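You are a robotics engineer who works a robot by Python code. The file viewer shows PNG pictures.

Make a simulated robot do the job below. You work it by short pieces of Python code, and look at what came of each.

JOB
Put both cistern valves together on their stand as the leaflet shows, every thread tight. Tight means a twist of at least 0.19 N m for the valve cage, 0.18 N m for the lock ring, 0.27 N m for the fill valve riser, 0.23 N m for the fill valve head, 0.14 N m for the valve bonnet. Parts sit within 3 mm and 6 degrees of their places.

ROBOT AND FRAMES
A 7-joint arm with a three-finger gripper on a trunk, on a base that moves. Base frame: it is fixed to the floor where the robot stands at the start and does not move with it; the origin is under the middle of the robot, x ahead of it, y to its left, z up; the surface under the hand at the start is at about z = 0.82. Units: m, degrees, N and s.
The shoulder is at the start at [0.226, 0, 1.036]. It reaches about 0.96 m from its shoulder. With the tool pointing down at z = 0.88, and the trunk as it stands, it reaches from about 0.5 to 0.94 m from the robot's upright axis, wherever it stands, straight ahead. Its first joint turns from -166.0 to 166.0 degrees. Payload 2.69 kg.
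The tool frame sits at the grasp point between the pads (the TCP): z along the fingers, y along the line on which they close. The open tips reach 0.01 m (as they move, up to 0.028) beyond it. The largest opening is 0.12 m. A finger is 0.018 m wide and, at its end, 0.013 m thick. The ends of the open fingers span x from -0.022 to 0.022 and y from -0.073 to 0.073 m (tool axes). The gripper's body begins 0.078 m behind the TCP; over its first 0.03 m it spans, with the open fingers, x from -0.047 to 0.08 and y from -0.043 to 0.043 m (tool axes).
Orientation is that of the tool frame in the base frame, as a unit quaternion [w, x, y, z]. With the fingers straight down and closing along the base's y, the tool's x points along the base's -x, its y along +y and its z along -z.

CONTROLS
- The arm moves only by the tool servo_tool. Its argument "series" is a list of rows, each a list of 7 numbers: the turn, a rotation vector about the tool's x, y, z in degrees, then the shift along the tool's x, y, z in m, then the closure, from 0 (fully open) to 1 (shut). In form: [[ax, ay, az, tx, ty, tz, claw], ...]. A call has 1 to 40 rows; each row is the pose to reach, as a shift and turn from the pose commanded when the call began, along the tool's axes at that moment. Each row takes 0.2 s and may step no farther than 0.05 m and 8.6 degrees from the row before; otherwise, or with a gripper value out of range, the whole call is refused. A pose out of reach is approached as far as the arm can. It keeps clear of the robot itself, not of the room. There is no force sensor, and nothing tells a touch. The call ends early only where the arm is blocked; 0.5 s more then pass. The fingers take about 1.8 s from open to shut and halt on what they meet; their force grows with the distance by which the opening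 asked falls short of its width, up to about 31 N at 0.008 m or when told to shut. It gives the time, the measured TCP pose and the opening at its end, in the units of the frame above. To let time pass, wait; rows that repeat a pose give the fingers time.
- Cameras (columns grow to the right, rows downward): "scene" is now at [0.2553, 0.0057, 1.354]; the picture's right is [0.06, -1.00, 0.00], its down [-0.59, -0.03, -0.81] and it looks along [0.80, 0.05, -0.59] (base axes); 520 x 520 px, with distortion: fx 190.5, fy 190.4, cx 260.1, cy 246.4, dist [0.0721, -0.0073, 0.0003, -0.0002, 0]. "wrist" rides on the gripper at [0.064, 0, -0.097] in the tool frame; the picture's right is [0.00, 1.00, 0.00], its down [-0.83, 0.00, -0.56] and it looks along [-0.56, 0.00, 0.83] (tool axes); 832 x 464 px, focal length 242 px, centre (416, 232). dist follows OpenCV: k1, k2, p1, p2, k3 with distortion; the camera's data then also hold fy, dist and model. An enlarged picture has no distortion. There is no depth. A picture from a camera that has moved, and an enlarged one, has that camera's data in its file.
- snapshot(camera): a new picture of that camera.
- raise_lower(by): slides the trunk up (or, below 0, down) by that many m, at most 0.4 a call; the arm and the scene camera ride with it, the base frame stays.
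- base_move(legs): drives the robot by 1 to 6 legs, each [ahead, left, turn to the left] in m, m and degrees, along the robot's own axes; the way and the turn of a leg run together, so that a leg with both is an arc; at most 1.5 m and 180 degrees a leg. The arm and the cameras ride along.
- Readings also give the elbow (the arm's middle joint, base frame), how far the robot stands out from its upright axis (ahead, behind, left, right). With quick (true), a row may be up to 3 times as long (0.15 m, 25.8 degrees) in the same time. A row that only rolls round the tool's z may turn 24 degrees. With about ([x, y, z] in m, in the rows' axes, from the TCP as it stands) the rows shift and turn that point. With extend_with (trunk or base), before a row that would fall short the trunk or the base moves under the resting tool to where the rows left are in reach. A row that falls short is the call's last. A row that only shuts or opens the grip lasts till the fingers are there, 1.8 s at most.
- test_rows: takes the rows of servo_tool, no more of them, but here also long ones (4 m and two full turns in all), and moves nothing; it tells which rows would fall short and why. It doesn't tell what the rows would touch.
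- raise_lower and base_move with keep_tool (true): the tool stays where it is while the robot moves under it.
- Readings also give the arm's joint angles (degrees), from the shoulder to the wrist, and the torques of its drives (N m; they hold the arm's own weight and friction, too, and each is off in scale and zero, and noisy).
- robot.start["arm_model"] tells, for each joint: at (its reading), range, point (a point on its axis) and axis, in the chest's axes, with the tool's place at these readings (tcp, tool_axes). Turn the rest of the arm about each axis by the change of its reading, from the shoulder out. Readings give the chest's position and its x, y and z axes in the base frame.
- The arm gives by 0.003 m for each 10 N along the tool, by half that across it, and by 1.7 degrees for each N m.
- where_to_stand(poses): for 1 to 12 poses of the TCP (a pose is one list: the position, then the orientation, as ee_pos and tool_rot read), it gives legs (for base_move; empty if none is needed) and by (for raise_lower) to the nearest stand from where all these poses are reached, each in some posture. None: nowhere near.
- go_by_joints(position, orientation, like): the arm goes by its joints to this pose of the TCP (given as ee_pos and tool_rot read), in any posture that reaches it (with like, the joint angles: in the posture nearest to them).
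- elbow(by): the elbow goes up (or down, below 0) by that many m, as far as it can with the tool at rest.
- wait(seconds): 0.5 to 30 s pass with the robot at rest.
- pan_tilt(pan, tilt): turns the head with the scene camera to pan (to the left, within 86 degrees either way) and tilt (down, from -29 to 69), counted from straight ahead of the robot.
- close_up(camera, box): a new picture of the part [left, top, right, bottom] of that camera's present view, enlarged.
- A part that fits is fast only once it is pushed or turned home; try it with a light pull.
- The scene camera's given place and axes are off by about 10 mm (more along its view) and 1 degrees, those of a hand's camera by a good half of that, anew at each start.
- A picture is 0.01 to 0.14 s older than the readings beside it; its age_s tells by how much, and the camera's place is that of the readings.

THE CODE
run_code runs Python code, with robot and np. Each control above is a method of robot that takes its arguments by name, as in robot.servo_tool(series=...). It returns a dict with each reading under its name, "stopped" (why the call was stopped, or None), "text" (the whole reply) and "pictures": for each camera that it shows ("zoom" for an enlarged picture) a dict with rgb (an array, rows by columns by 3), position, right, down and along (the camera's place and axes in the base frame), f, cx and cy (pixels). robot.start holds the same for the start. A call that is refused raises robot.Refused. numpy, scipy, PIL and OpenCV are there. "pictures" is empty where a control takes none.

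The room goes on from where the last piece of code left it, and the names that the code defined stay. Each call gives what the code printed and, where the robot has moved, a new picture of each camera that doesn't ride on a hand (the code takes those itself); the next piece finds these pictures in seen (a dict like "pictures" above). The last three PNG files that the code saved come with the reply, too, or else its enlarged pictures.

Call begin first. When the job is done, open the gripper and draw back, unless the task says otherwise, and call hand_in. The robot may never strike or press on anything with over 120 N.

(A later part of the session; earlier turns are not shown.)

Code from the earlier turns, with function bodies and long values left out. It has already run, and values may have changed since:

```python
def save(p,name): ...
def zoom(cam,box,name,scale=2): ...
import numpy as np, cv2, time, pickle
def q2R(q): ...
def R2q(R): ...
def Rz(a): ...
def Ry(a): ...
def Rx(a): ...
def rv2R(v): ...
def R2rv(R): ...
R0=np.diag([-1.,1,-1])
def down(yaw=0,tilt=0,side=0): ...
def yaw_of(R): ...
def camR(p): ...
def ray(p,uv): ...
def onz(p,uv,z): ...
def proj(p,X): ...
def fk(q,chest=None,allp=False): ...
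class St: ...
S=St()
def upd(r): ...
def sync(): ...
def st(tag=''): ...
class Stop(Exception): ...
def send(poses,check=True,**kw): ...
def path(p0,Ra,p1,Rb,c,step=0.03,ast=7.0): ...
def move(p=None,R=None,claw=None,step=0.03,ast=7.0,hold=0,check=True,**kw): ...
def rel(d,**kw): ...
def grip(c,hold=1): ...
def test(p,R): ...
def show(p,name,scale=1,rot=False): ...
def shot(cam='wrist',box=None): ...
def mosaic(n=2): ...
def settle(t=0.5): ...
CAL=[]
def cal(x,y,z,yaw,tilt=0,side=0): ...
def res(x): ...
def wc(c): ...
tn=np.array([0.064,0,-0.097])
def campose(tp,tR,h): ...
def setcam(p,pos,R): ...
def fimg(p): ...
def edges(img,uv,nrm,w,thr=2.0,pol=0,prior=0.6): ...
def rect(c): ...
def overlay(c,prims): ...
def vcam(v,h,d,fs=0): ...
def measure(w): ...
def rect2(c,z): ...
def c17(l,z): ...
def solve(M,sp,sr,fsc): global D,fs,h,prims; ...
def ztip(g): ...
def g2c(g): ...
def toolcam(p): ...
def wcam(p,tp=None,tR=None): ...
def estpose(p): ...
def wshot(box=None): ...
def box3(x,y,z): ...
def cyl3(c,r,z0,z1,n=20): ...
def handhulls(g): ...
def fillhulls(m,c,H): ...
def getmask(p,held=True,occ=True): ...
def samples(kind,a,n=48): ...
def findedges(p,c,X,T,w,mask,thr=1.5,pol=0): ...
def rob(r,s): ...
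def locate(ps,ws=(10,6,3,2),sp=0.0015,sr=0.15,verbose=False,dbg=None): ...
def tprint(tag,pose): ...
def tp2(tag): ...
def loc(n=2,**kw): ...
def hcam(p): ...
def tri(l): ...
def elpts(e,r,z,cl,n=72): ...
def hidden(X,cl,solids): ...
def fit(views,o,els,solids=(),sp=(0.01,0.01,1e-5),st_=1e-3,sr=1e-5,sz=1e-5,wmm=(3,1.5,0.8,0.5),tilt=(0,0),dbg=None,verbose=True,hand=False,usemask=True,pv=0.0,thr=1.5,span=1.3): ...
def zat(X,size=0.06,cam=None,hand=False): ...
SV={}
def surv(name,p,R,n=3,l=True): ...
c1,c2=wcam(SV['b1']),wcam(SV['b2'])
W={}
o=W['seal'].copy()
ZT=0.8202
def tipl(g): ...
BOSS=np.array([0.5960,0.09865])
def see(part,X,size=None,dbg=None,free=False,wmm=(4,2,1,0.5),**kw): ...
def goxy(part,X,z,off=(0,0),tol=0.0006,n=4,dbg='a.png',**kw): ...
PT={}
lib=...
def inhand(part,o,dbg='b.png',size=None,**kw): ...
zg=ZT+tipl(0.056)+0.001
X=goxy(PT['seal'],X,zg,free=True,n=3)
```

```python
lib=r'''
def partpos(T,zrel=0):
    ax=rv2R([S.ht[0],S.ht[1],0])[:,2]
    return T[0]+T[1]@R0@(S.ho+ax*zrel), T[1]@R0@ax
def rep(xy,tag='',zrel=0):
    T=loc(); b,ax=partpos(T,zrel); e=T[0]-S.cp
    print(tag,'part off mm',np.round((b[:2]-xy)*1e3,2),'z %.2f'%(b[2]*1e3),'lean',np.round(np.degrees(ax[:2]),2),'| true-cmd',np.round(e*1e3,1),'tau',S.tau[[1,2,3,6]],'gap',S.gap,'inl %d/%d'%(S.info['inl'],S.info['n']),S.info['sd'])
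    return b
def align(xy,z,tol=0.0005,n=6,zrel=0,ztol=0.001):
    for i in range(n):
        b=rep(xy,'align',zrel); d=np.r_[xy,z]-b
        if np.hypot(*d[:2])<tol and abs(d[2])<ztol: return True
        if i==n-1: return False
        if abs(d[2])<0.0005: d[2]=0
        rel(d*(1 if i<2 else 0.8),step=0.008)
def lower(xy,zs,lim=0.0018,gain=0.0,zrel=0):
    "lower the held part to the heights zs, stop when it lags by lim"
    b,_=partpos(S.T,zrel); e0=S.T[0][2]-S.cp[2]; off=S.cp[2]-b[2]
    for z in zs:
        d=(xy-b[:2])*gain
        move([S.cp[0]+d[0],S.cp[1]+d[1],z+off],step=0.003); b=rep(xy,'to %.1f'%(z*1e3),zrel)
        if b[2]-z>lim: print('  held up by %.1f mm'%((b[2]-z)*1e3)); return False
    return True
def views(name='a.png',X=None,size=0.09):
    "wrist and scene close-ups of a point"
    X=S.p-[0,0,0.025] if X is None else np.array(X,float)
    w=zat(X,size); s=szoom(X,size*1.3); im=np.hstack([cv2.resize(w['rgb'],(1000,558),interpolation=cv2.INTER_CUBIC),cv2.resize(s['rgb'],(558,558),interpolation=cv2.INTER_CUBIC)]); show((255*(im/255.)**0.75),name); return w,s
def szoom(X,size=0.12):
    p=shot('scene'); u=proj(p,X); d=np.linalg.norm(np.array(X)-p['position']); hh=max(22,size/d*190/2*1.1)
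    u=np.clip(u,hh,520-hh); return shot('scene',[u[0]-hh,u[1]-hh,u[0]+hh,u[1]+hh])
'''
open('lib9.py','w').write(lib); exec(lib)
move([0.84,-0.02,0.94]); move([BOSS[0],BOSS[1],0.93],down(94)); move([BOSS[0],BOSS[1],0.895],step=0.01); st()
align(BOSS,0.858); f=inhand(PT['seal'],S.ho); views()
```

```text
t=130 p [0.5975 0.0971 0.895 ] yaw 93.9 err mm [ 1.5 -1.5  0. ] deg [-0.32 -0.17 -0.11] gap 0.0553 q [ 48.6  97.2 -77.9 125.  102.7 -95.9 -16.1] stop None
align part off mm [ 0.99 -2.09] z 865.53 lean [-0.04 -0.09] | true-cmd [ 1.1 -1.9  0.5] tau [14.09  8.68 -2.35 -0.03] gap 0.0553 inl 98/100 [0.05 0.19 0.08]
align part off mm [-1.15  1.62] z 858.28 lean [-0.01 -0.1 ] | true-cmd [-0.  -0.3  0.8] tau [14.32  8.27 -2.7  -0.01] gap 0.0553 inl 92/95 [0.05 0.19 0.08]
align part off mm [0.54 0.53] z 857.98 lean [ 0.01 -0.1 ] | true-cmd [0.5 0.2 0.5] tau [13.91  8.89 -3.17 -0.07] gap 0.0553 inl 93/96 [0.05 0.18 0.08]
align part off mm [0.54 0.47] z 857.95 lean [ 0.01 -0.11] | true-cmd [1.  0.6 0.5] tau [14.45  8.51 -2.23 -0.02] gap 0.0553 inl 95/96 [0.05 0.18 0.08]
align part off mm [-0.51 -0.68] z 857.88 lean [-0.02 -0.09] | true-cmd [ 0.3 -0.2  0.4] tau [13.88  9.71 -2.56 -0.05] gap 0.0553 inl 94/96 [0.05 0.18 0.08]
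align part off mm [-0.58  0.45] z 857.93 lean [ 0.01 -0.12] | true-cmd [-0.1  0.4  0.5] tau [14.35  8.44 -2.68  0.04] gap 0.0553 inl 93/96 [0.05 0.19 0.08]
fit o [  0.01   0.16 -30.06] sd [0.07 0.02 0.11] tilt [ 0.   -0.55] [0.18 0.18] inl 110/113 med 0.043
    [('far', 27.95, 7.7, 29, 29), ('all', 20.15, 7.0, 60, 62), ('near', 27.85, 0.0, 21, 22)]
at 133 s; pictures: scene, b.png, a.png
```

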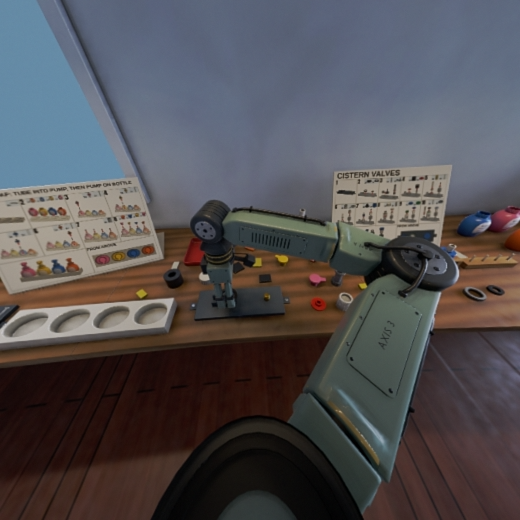

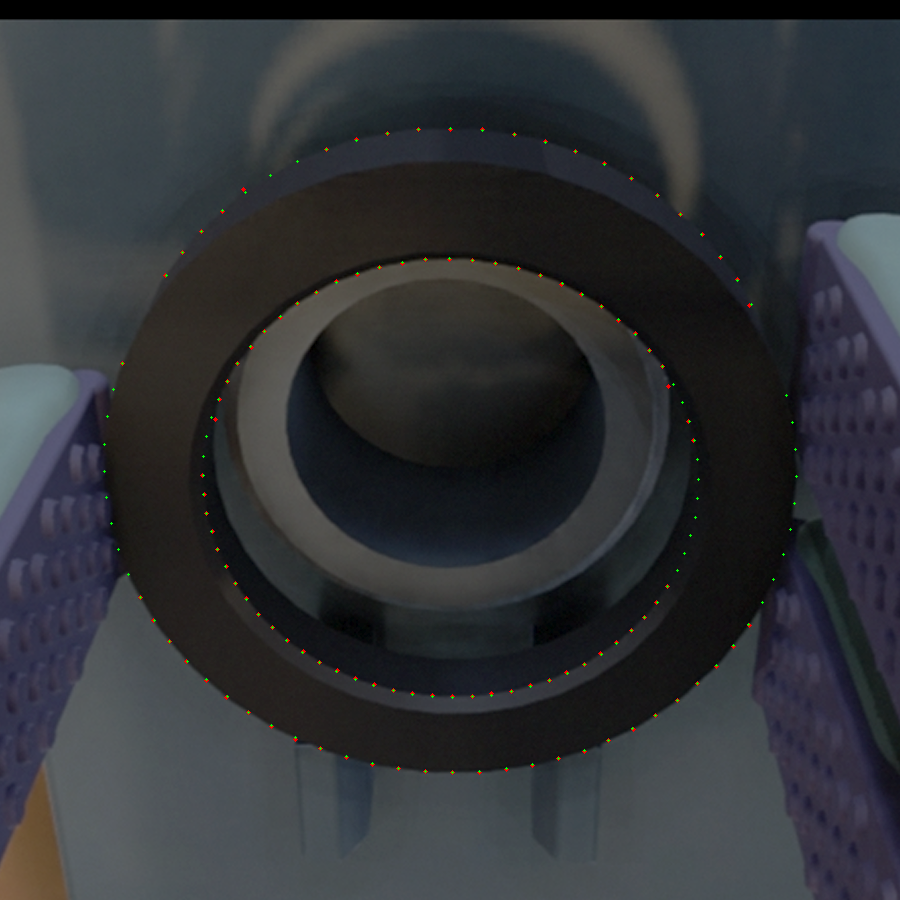

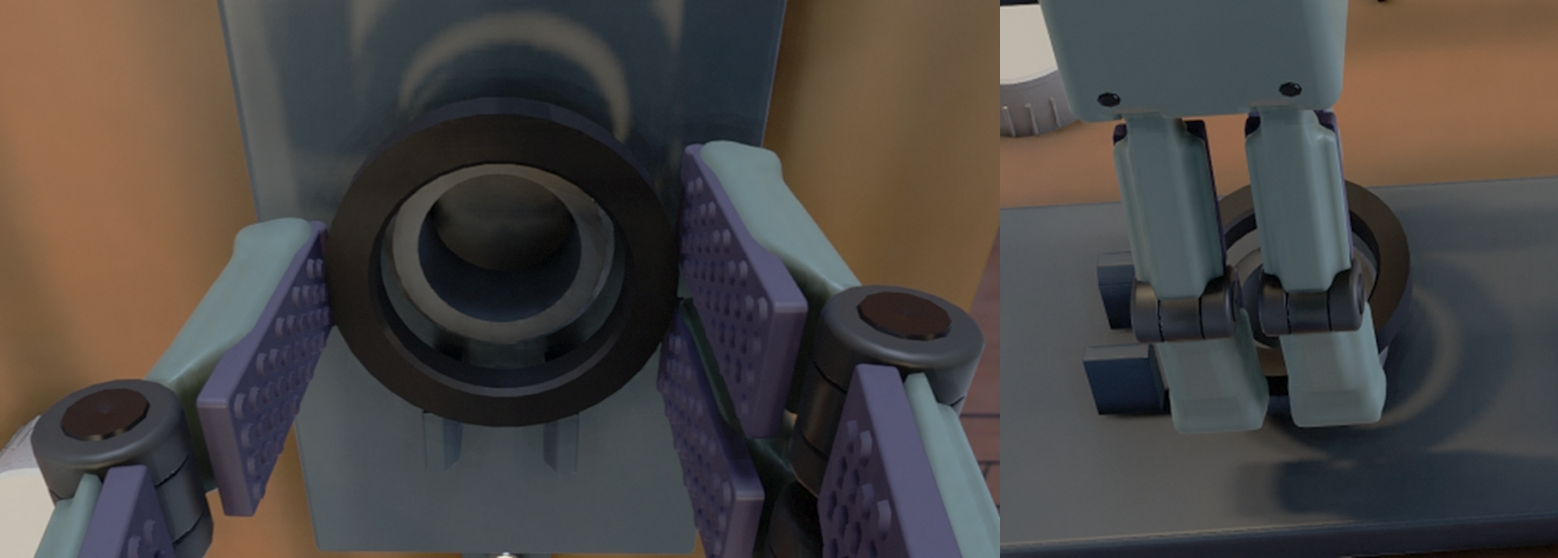

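```python
ok=lower(BOSS,[0.853,0.849,0.844,0.839,0.835,0.8330]); views()
```

```text
to 853.0 part off mm [-0.45 -0.58] z 853.13 lean [ 0.03 -0.19] | true-cmd [ 0.  -0.6  0.6] tau [13.97  8.2  -1.46  0.05] gap 0.0553 inl 92/94 [0.05 0.18 0.08]
to 849.0 part off mm [-0.23 -0.52] z 849.42 lean [-0.   -0.19] | true-cmd [ 0.2 -0.5  0.9] tau [13.76  7.93 -2.13 -0.04] gap 0.0553 inl 91/93 [0.04 0.18 0.07]
to 844.0 part off mm [ 0.22 -0.76] z 844.14 lean [ 0.11 -0.34] | true-cmd [ 0.7 -0.9  0.6] tau [14.    8.23 -2.38 -0.08] gap 0.0553 inl 91/92 [0.04 0.17 0.07]
to 839.0 part off mm [ 0.23 -0.69] z 839.17 lean [ 0.15 -0.36] | true-cmd [ 0.7 -0.8  0.6] tau [14.76  8.28 -1.56 -0.01] gap 0.0553 inl 86/92 [0.04 0.17 0.06]
to 835.0 part off mm [ 0.71 -0.35] z 834.73 lean [ 0.26 -0.32] | true-cmd [ 1.3 -0.4  0.2] tau [14.4   8.43 -2.74 -0.05] gap 0.0553 inl 87/91 [0.04 0.16 0.06]
to 833.0 part off mm [ 0.56 -0.51] z 834.08 lean [ 0.18 -0.46] | true-cmd [ 1.1 -0.7  1.5] tau [14.09  6.9  -1.91  0.07] gap 0.0553 inl 83/92 [0.04 0.16 0.06]
at 137 s; pictures: scene, a.png
```

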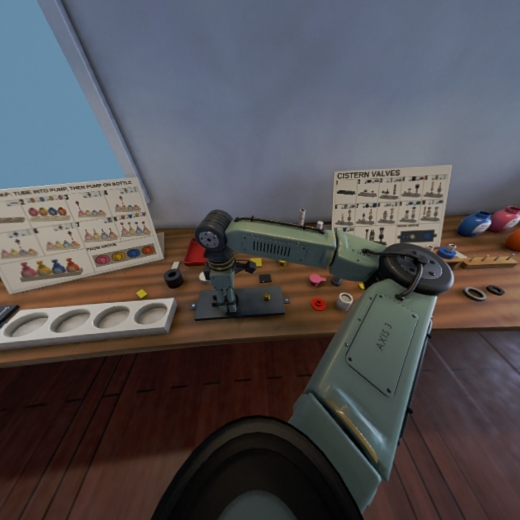

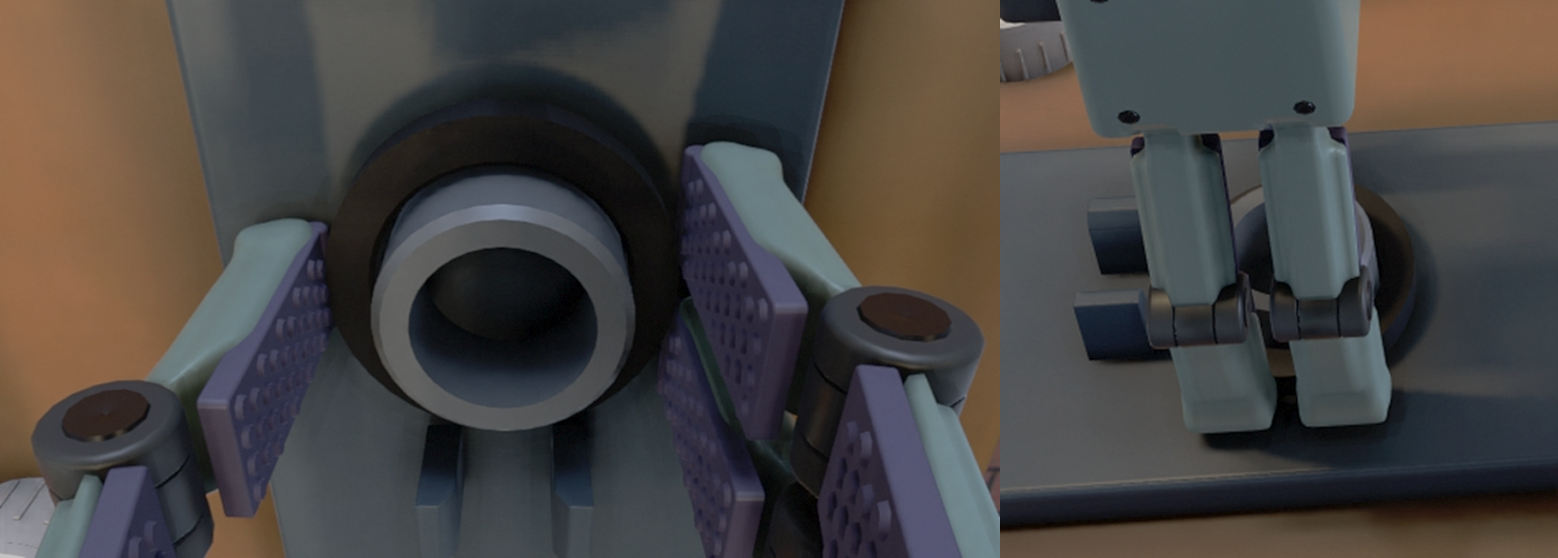

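```python
ZP=0.834
rel([0,0,0.0008]); grip(g2c(0.068)); S.held=[]; rel([0,0,0.05],step=0.01); 
m=estpose(mosaic(3)); locate(m); f=fit([m],np.r_[BOSS,ZP],PT['seal']['els'],[(19.5,0,20)],sp=(0.003,0.003,0.002),dbg='a.png')
move([0.60,0.0,1.06],down(0),claw=0)
m=surv('r1',[0.56,-0.22,1.07],down(0),l=True); show(m,'b.png',0.7)
```

```text
fit o [596.42 100.28 830.57] sd [0.04 0.06 0.16] tilt [0. 0.] [0. 0.] inl 45/92 med 0.200
    [('far', 27.95, 7.7, 20, 38), ('all', 20.15, 7.0, 13, 32), ('near', 27.85, 0.0, 12, 22)]
r1 {'n': 86, 'inl': 82, 'med': 0.15231230014657338, 'sd': array([0.51, 0.65, 0.81]), 'dx': array([-0.08, -0.67,  0.34]), 'dr': array([ 0.03, -0.  ,  0.02])}
[  92.6  110.3  -62.5  107.4  119.  -108.    24.3] [0.2445, -0.3334, 1.1768]
at 145 s; pictures: scene, a.png, b.png
```

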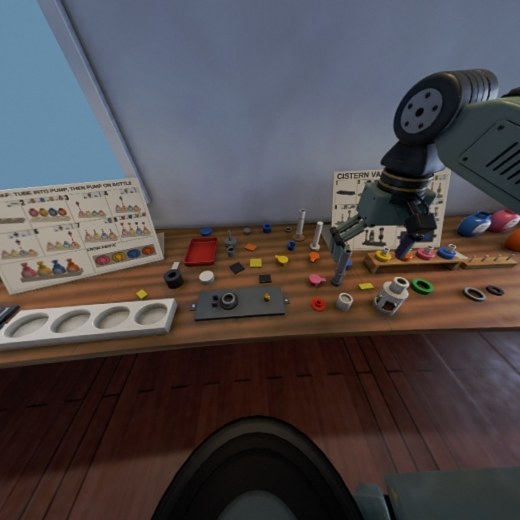

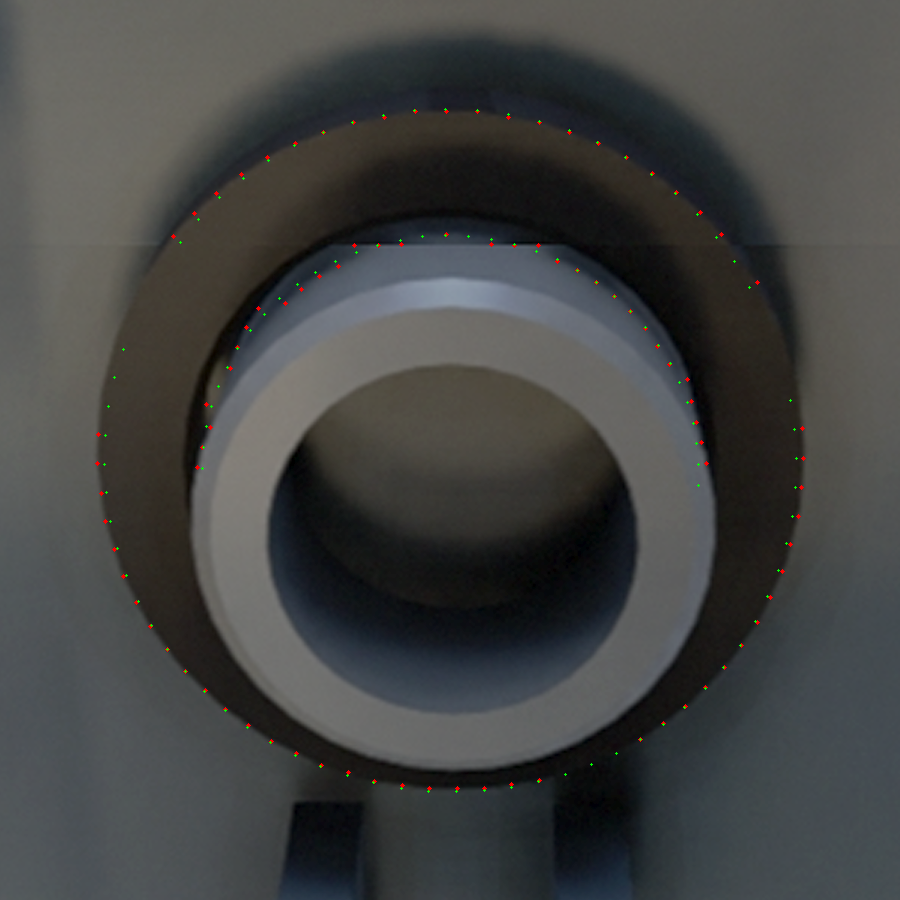

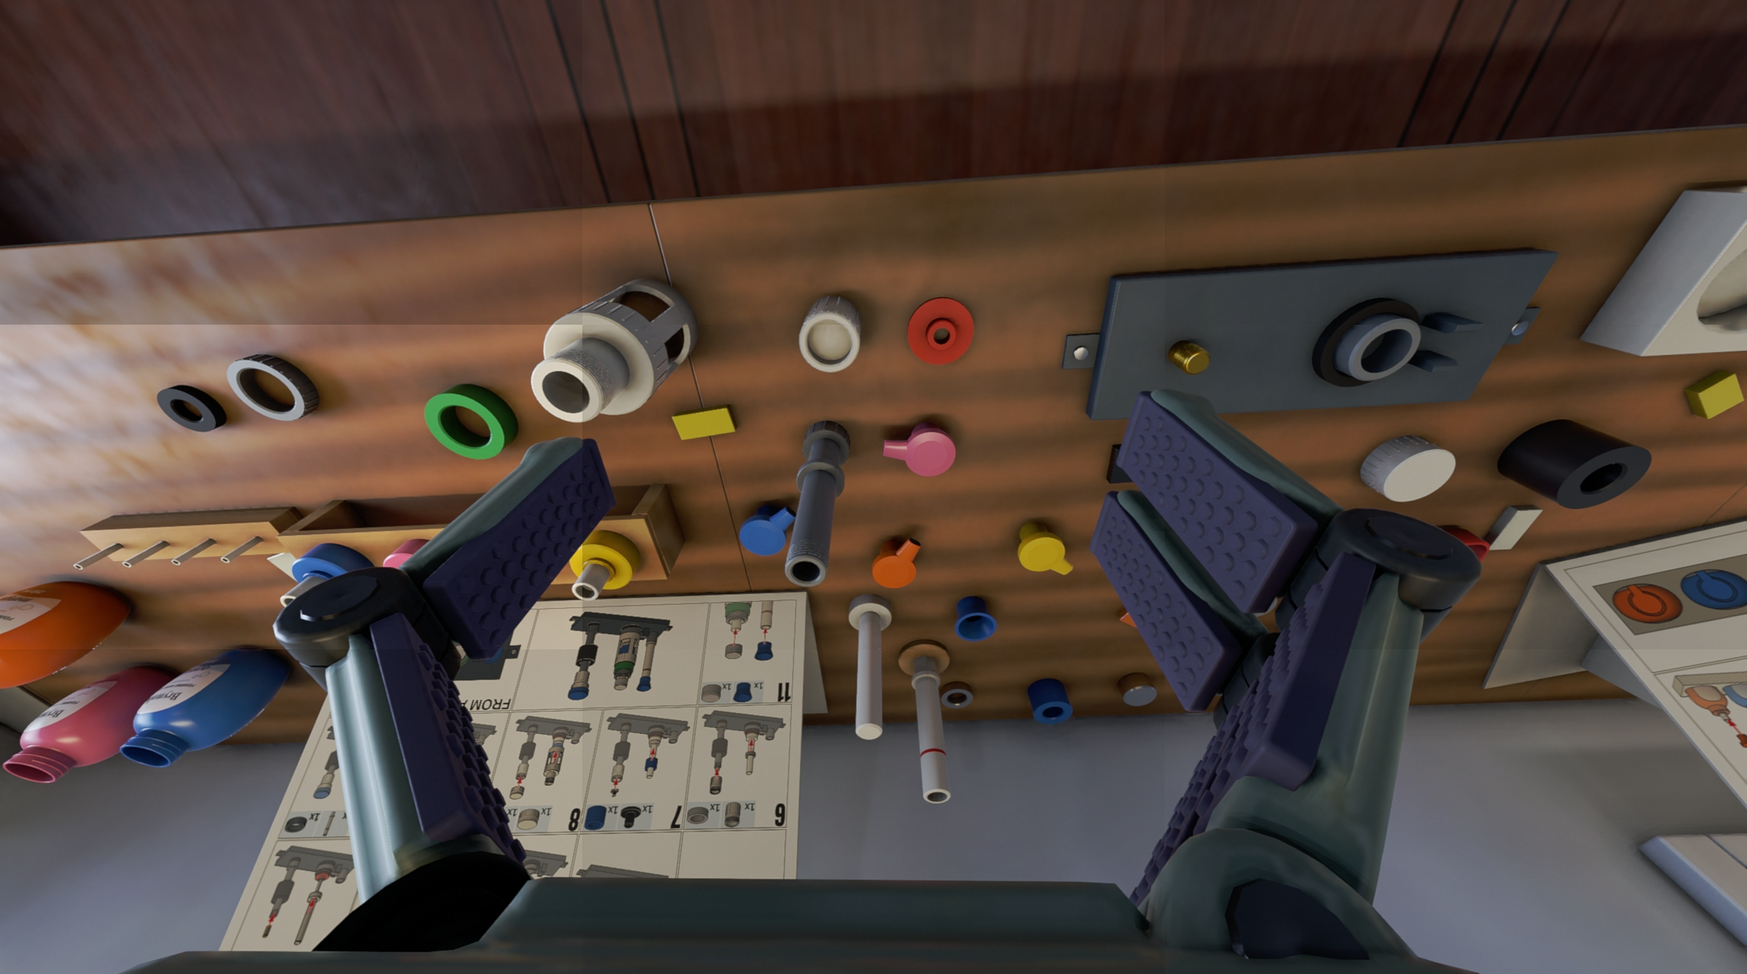

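```python
m=surv('r2',[0.62,-0.42,1.07],down(-10),l=False); show(m,'a.png',0.7)
print(test([0.66,-0.48,1.08],down(0,30)))
c1,c2=wcam(SV['r1']),wcam(SV['r2'])
for n,uv,z in [('washer',(190,412),0.828),('lock',(267,390),0.83),('green',(464,428),0.838)]:
    W[n]=onz(c1,np.array(uv)/0.7,z); print(n,W[n])
```

```text
[  83.4  110.2  -74.7   67.7  104.1 -111.5   -0.1] [0.2979, -0.3289, 1.1699]
would fall short: row 1 (row 1: joint 2, 6 at its end (1 is at the shoulder); short by 0.033 m and 14.0 degrees; no clear posture reaches the last pose from here; it does with the base 0.2 m ahead and 0.0 to the left; it does with the tool turned by [-18.0, -21.0, 11.0] degrees about the base axes; with extend_with the robot looks for a place from which the rows are in reach)
washer [ 0.6588 -0.711   0.828 ]
lock [ 0.6403 -0.6418  0.83  ]
green [ 0.6642 -0.5094  0.838 ]
at 146 s; pictures: scene, a.png
```

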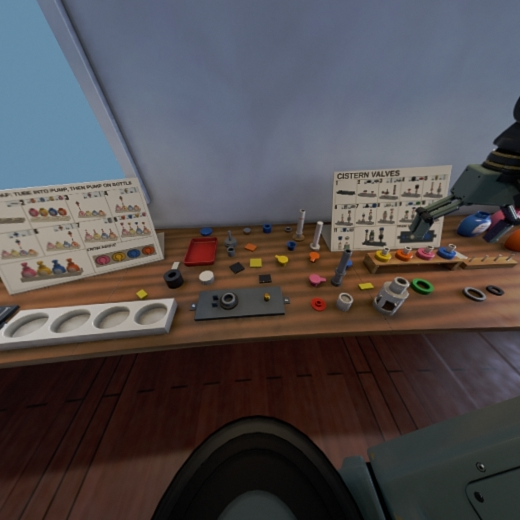

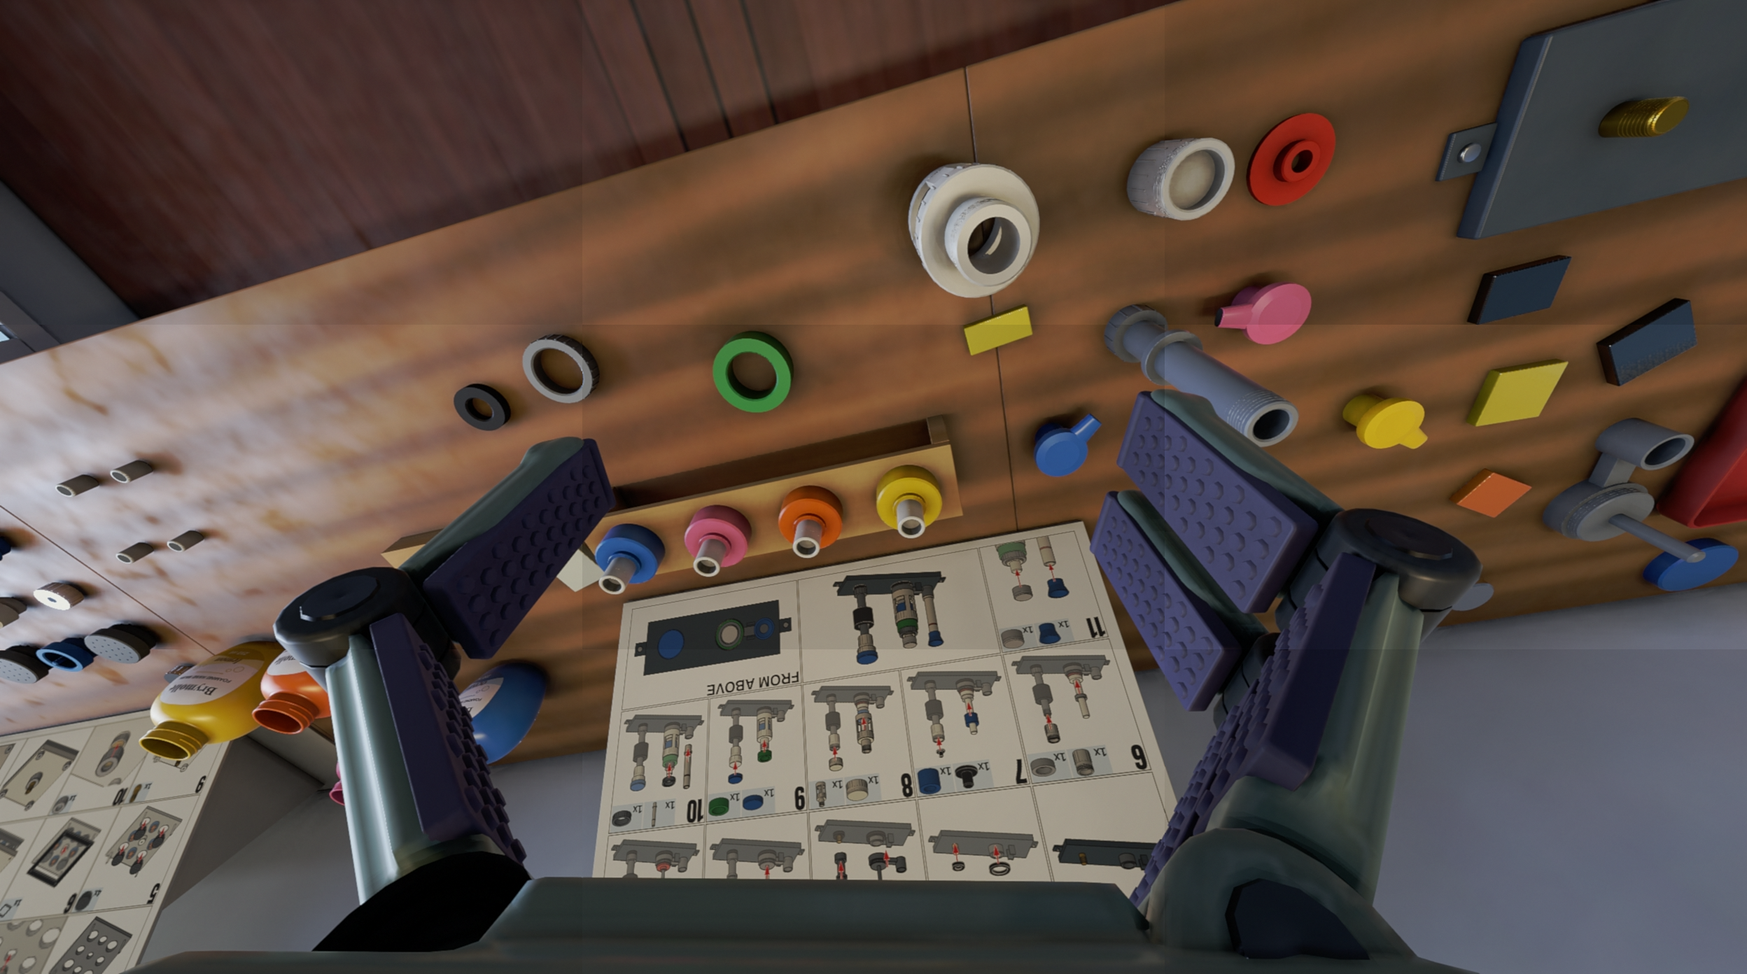

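```python
lib=r'''
def drive(x,y,hd=0.0):
    "drive the base to x,y,heading of the floor frame"
    bx,by,bh=S.r['robot x, y, heading']; d=Rz(-bh)@np.array([x-bx,y-by,0]); 
    r=upd(robot.base_move(legs=[[float(d[0]),float(d[1]),float(hd-bh)]])); settle(); sync()
    S.cp=(S.p+shot('wrist')['position']-S.R@tn)/2
    print('base',S.r['robot x, y, heading'],'stop',r['stopped'],'tcp',S.p,'yaw %.1f'%yaw_of(S.R),S.r['stands out'])
    if r['stopped']: raise Stop(r['stopped'])
'''
open('lib10.py','w').write(lib); exec(lib)
move([0.62,-0.30,1.07],down(0))
drive(0.02,-0.40,0)
move([0.66,-0.66,1.0],down(0)); st(); print(S.r['elbow'])
m=surv('r3',[0.66,-0.66,0.96],down(0),l=False); show(m,'a.png',0.7)
```

```text
base [0.0194, -0.4032, -0.8] stop None tcp [ 0.6314 -0.7125  1.0701] yaw -1.0 [0.666, 0.306, 0.306, 0.397]
 t=153 p [ 0.6606 -0.6601  1.0015] yaw 0.0 err mm [ 0.6 -0.1  1.5] deg [-0.11  0.11 -0.  ] gap 0.1196 q [  81.5  105.5  -73.6   97.4  107.9 -103.7   19.6] stop None
[0.3224, -0.7462, 1.142]
[  82.2  102.8  -76.7  100.5  105.2 -100.6   20.4] [0.3197, -0.7525, 1.1214]
at 154 s; pictures: scene, a.png
```

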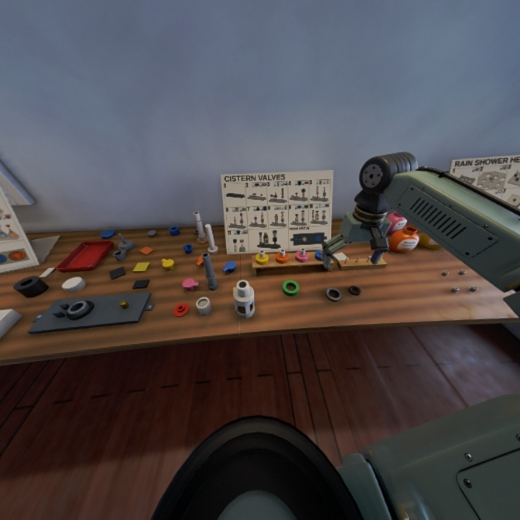

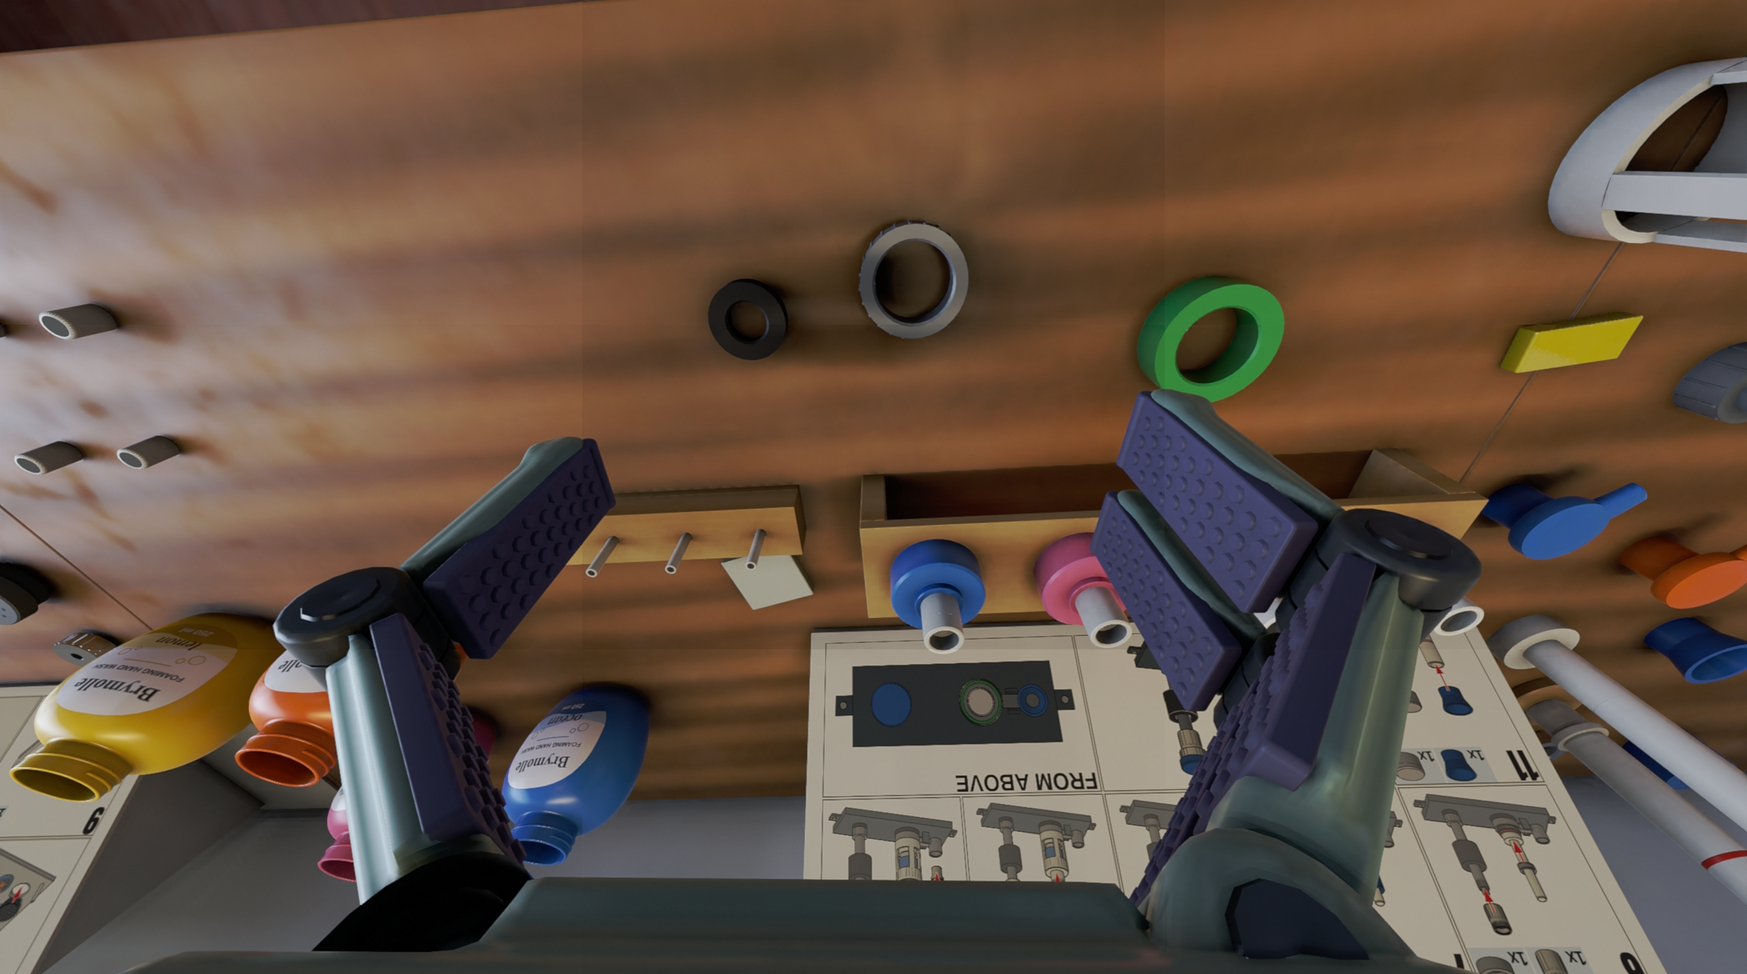

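```python
print(test([0.76,-0.49,1.03],down(0,18)))
move([0.72,-0.52,1.03],down(0,10)); move([0.76,-0.49,1.03],down(0,18)); st()
m=estpose(mosaic(3)); show(m,'a.png',0.7,rot=True)
```

```text
every row is in reach
 t=157 p [ 0.7616 -0.4896  1.0302] yaw -0.2 err mm [1.6 0.4 0.2] deg [-0.15  0.06 -0.21] gap 0.1196 q [  43.4  113.6  -89.    67.8  120.2 -115.8   28.6] stop None
at 157 s; pictures: scene, a.png
```

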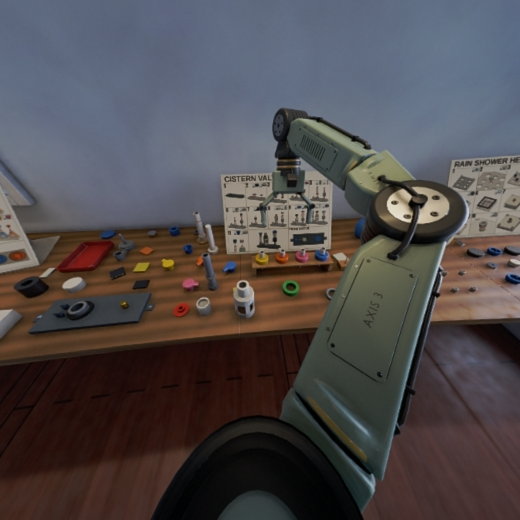

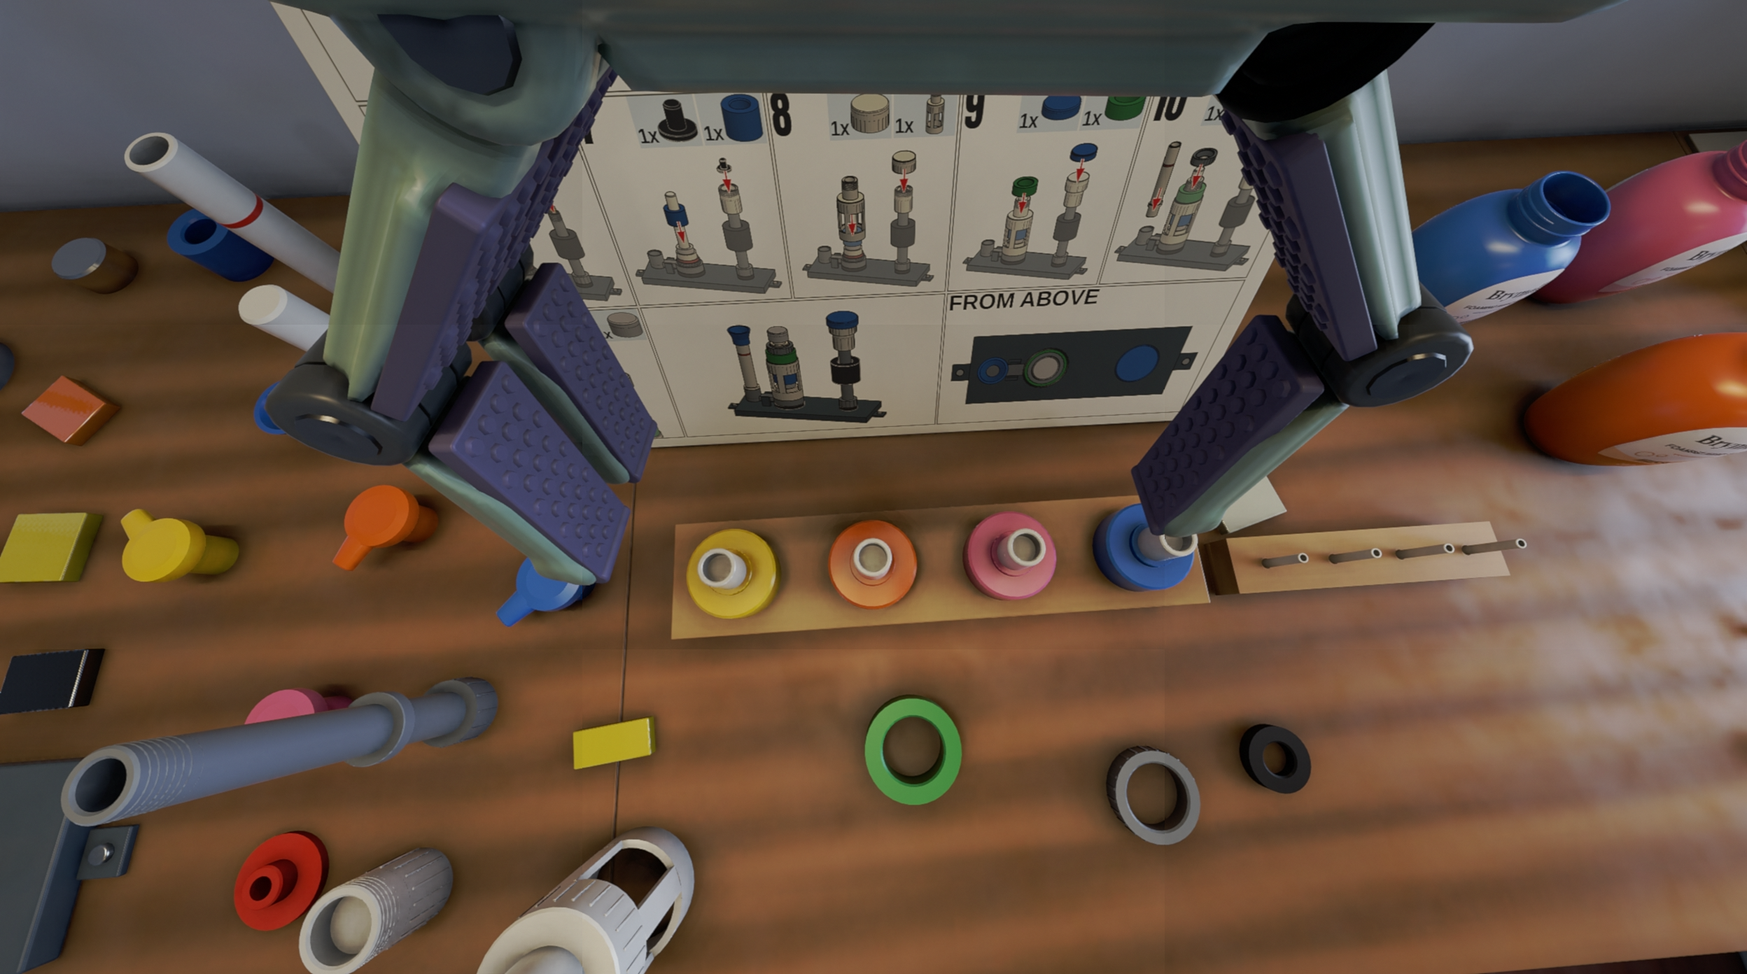

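```python
SV['r4']=m
def zb(x0,y0,x1,y1): return shot('wrist',[832-x1/2.1,464-y1/2.1,832-x0/2.1,464-y0/2.1])
a=zb(660,290,960,440); show(a,'a.png',1.8,rot=True)
a=zb(600,90,960,300); show(a,'b.png',1.8,rot=True)
a=zb(940,90,1280,290); show(a,'c.png',1.8,rot=True)
```

```text
at 157 s; pictures: a.png, b.png, c.png
```

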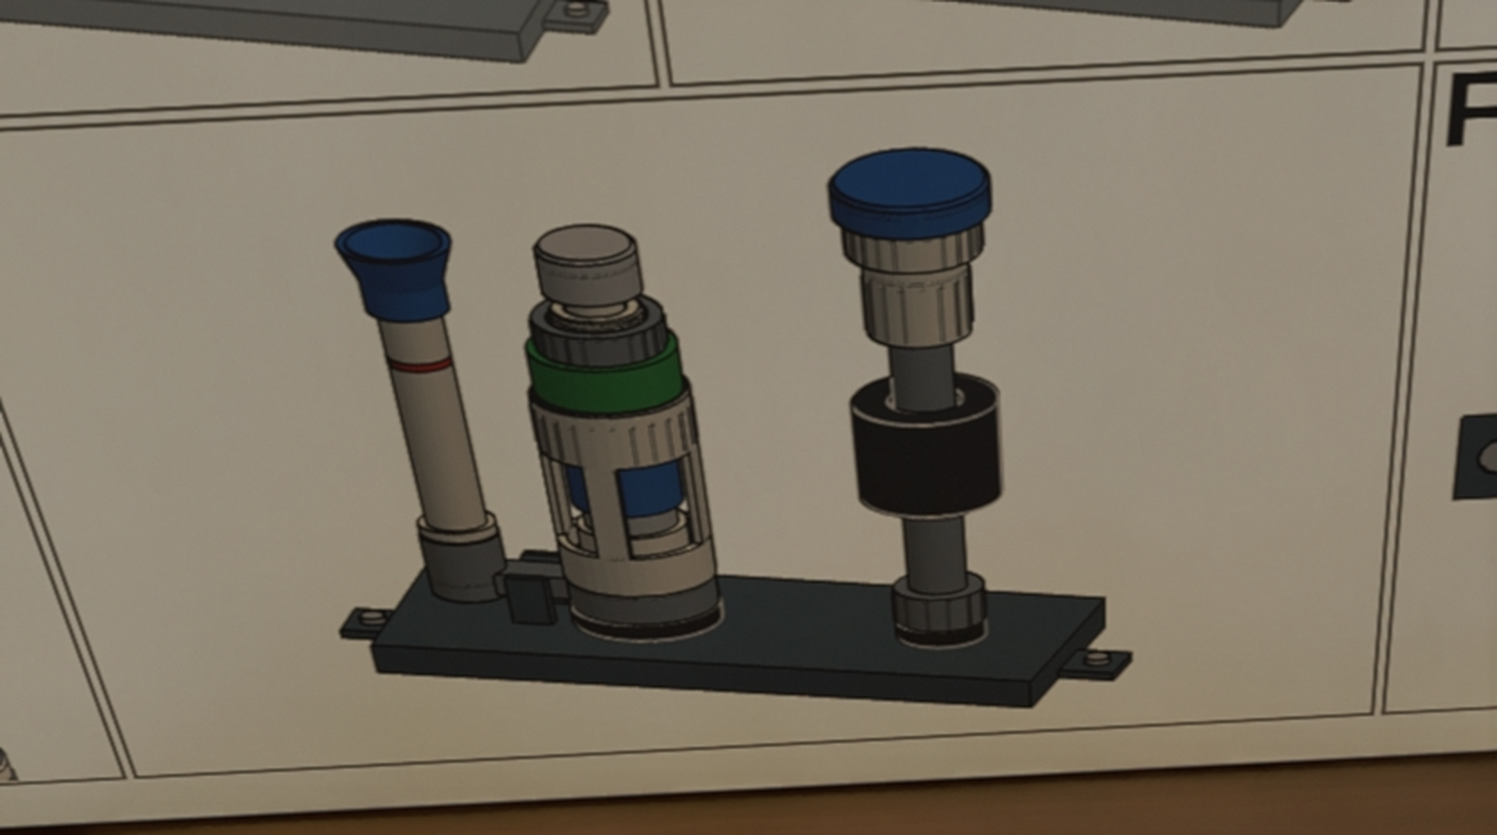

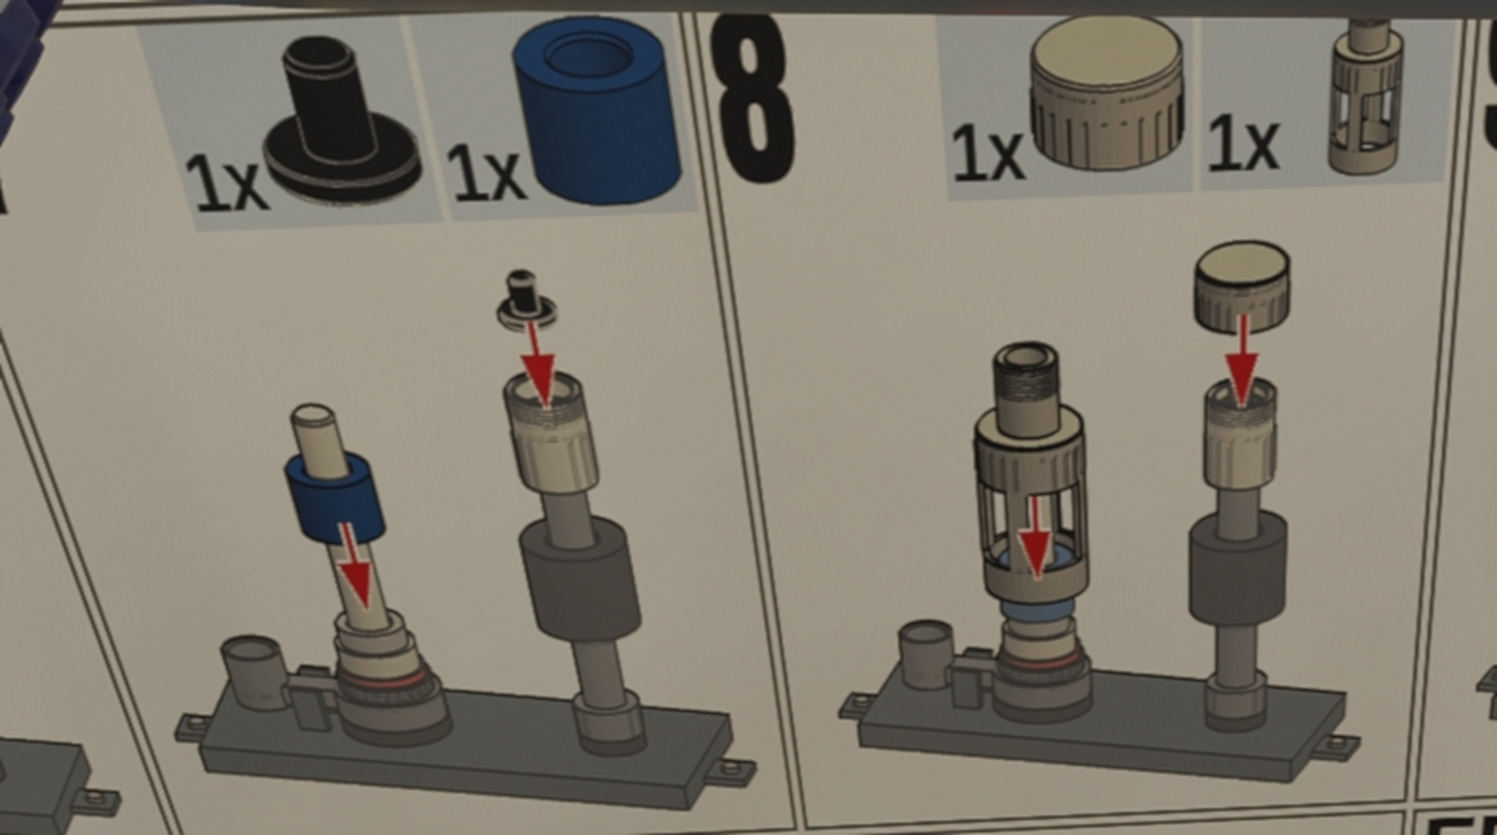

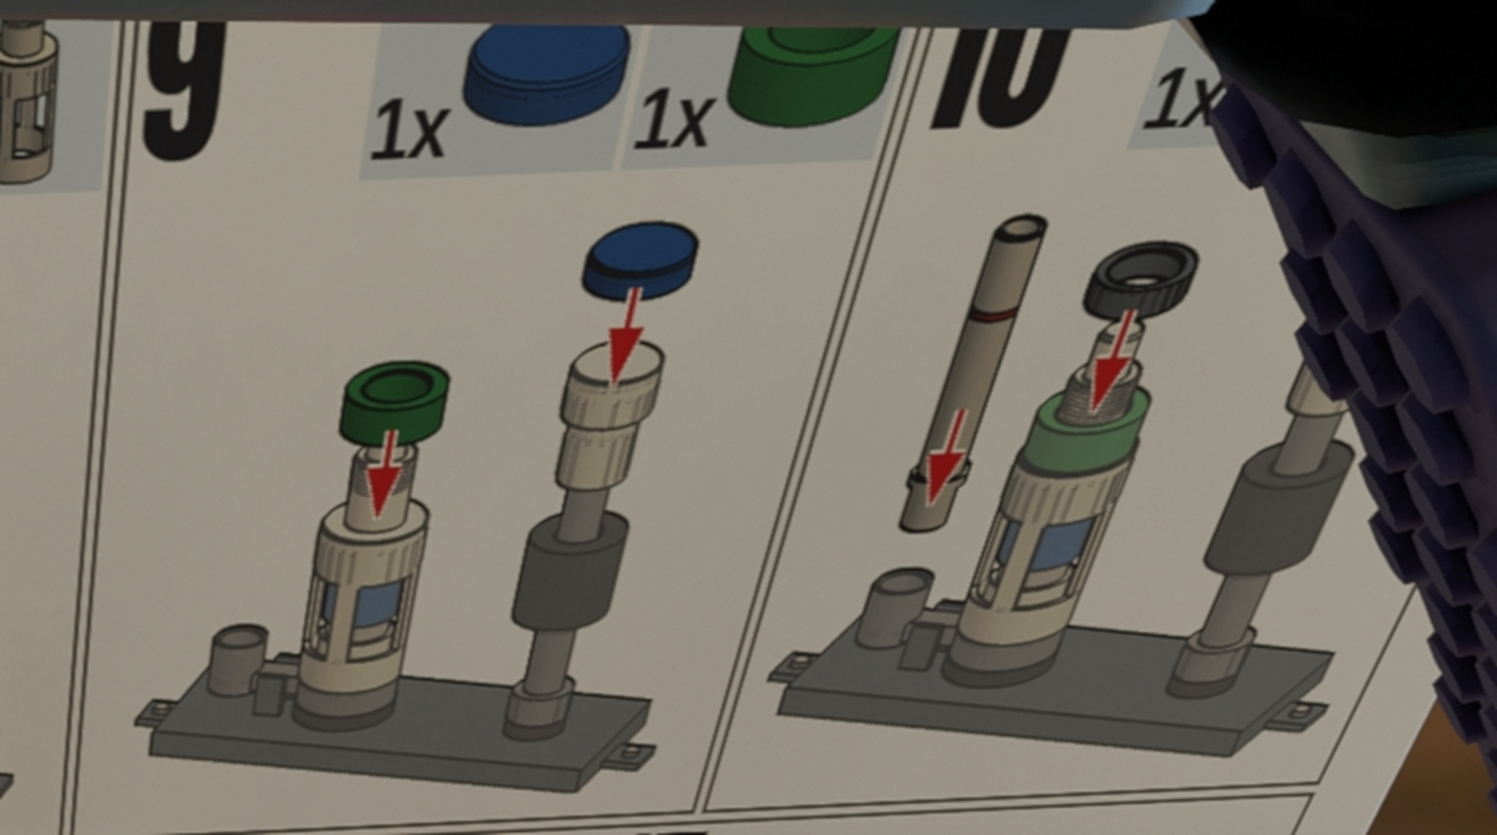

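```python
c3=wcam(SV['r3'])
for n,uv,z in [('washer',(747,322),0.828),('lock',(915,281),0.83),('green',(1221,344),0.838)]:
    W[n]=onz(c3,np.array(uv)/0.7,z); print(n,W[n])
vs=[SV['r3'],SV['r4'],SV['r2']]
f=fit(vs,np.r_[W['washer'][:2],ZT],[('far',16,7.7),('all',8.6,7),('near',16,0)],sr=0.003,sz=[0.003,0.003,1e-5],pv=0.0008,dbg='a.png'); PT['washer']=dict(els=f['els'],o=f['o'])
f=fit(vs,np.r_[W['lock'][:2],ZT],[('far',21.5,10),('all',15,10),('near',21.5,0)],sr=0.003,sz=[0.003,0.003,1e-5],pv=0.0008,dbg='b.png'); PT['lock']=dict(els=f['els'],o=f['o'])
f=fit(vs,np.r_[W['green'][:2],ZT],[('far',24,17),('all',15,17),('near',24,0)],sr=0.003,sz=[0.003,0.003,1e-5],pv=0.0008,dbg='c.png'); PT['green']=dict(els=f['els'],o=f['o'])
```

```text
washer [ 0.6578 -0.7127  0.828 ]
lock [ 0.6398 -0.6401  0.83  ]
green [ 0.6624 -0.5088  0.838 ]
fit o [ 658.53 -712.88  820.2 ] sd [0.47 0.54 0.  ] tilt [0. 0.] [0. 0.] inl 312/421 med 0.061
    [('far', 16.78, 7.92, 112, 112), ('all', 9.22, 8.22, 112, 215), ('near', 16.79, 0.0, 88, 94)]
fit o [ 641.01 -640.6   820.2 ] sd [0.46 0.49 0.  ] tilt [0. 0.] [0. 0.] inl 377/409 med 0.038
    [('far', 22.47, 11.6, 114, 120), ('all', 16.19, 10.57, 196, 207), ('near', 22.56, 0.0, 67, 82)]
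fit o [ 664.3  -509.19  820.2 ] sd [0.47 0.46 0.  ] tilt [0. 0.] [0. 0.] inl 346/399 med 0.050
    [('far', 25.96, 17.62, 108, 108), ('all', 16.58, 16.49, 159, 209), ('near', 25.88, 0.0, 79, 82)]
at 157 s; pictures: a.png, b.png, c.png
```

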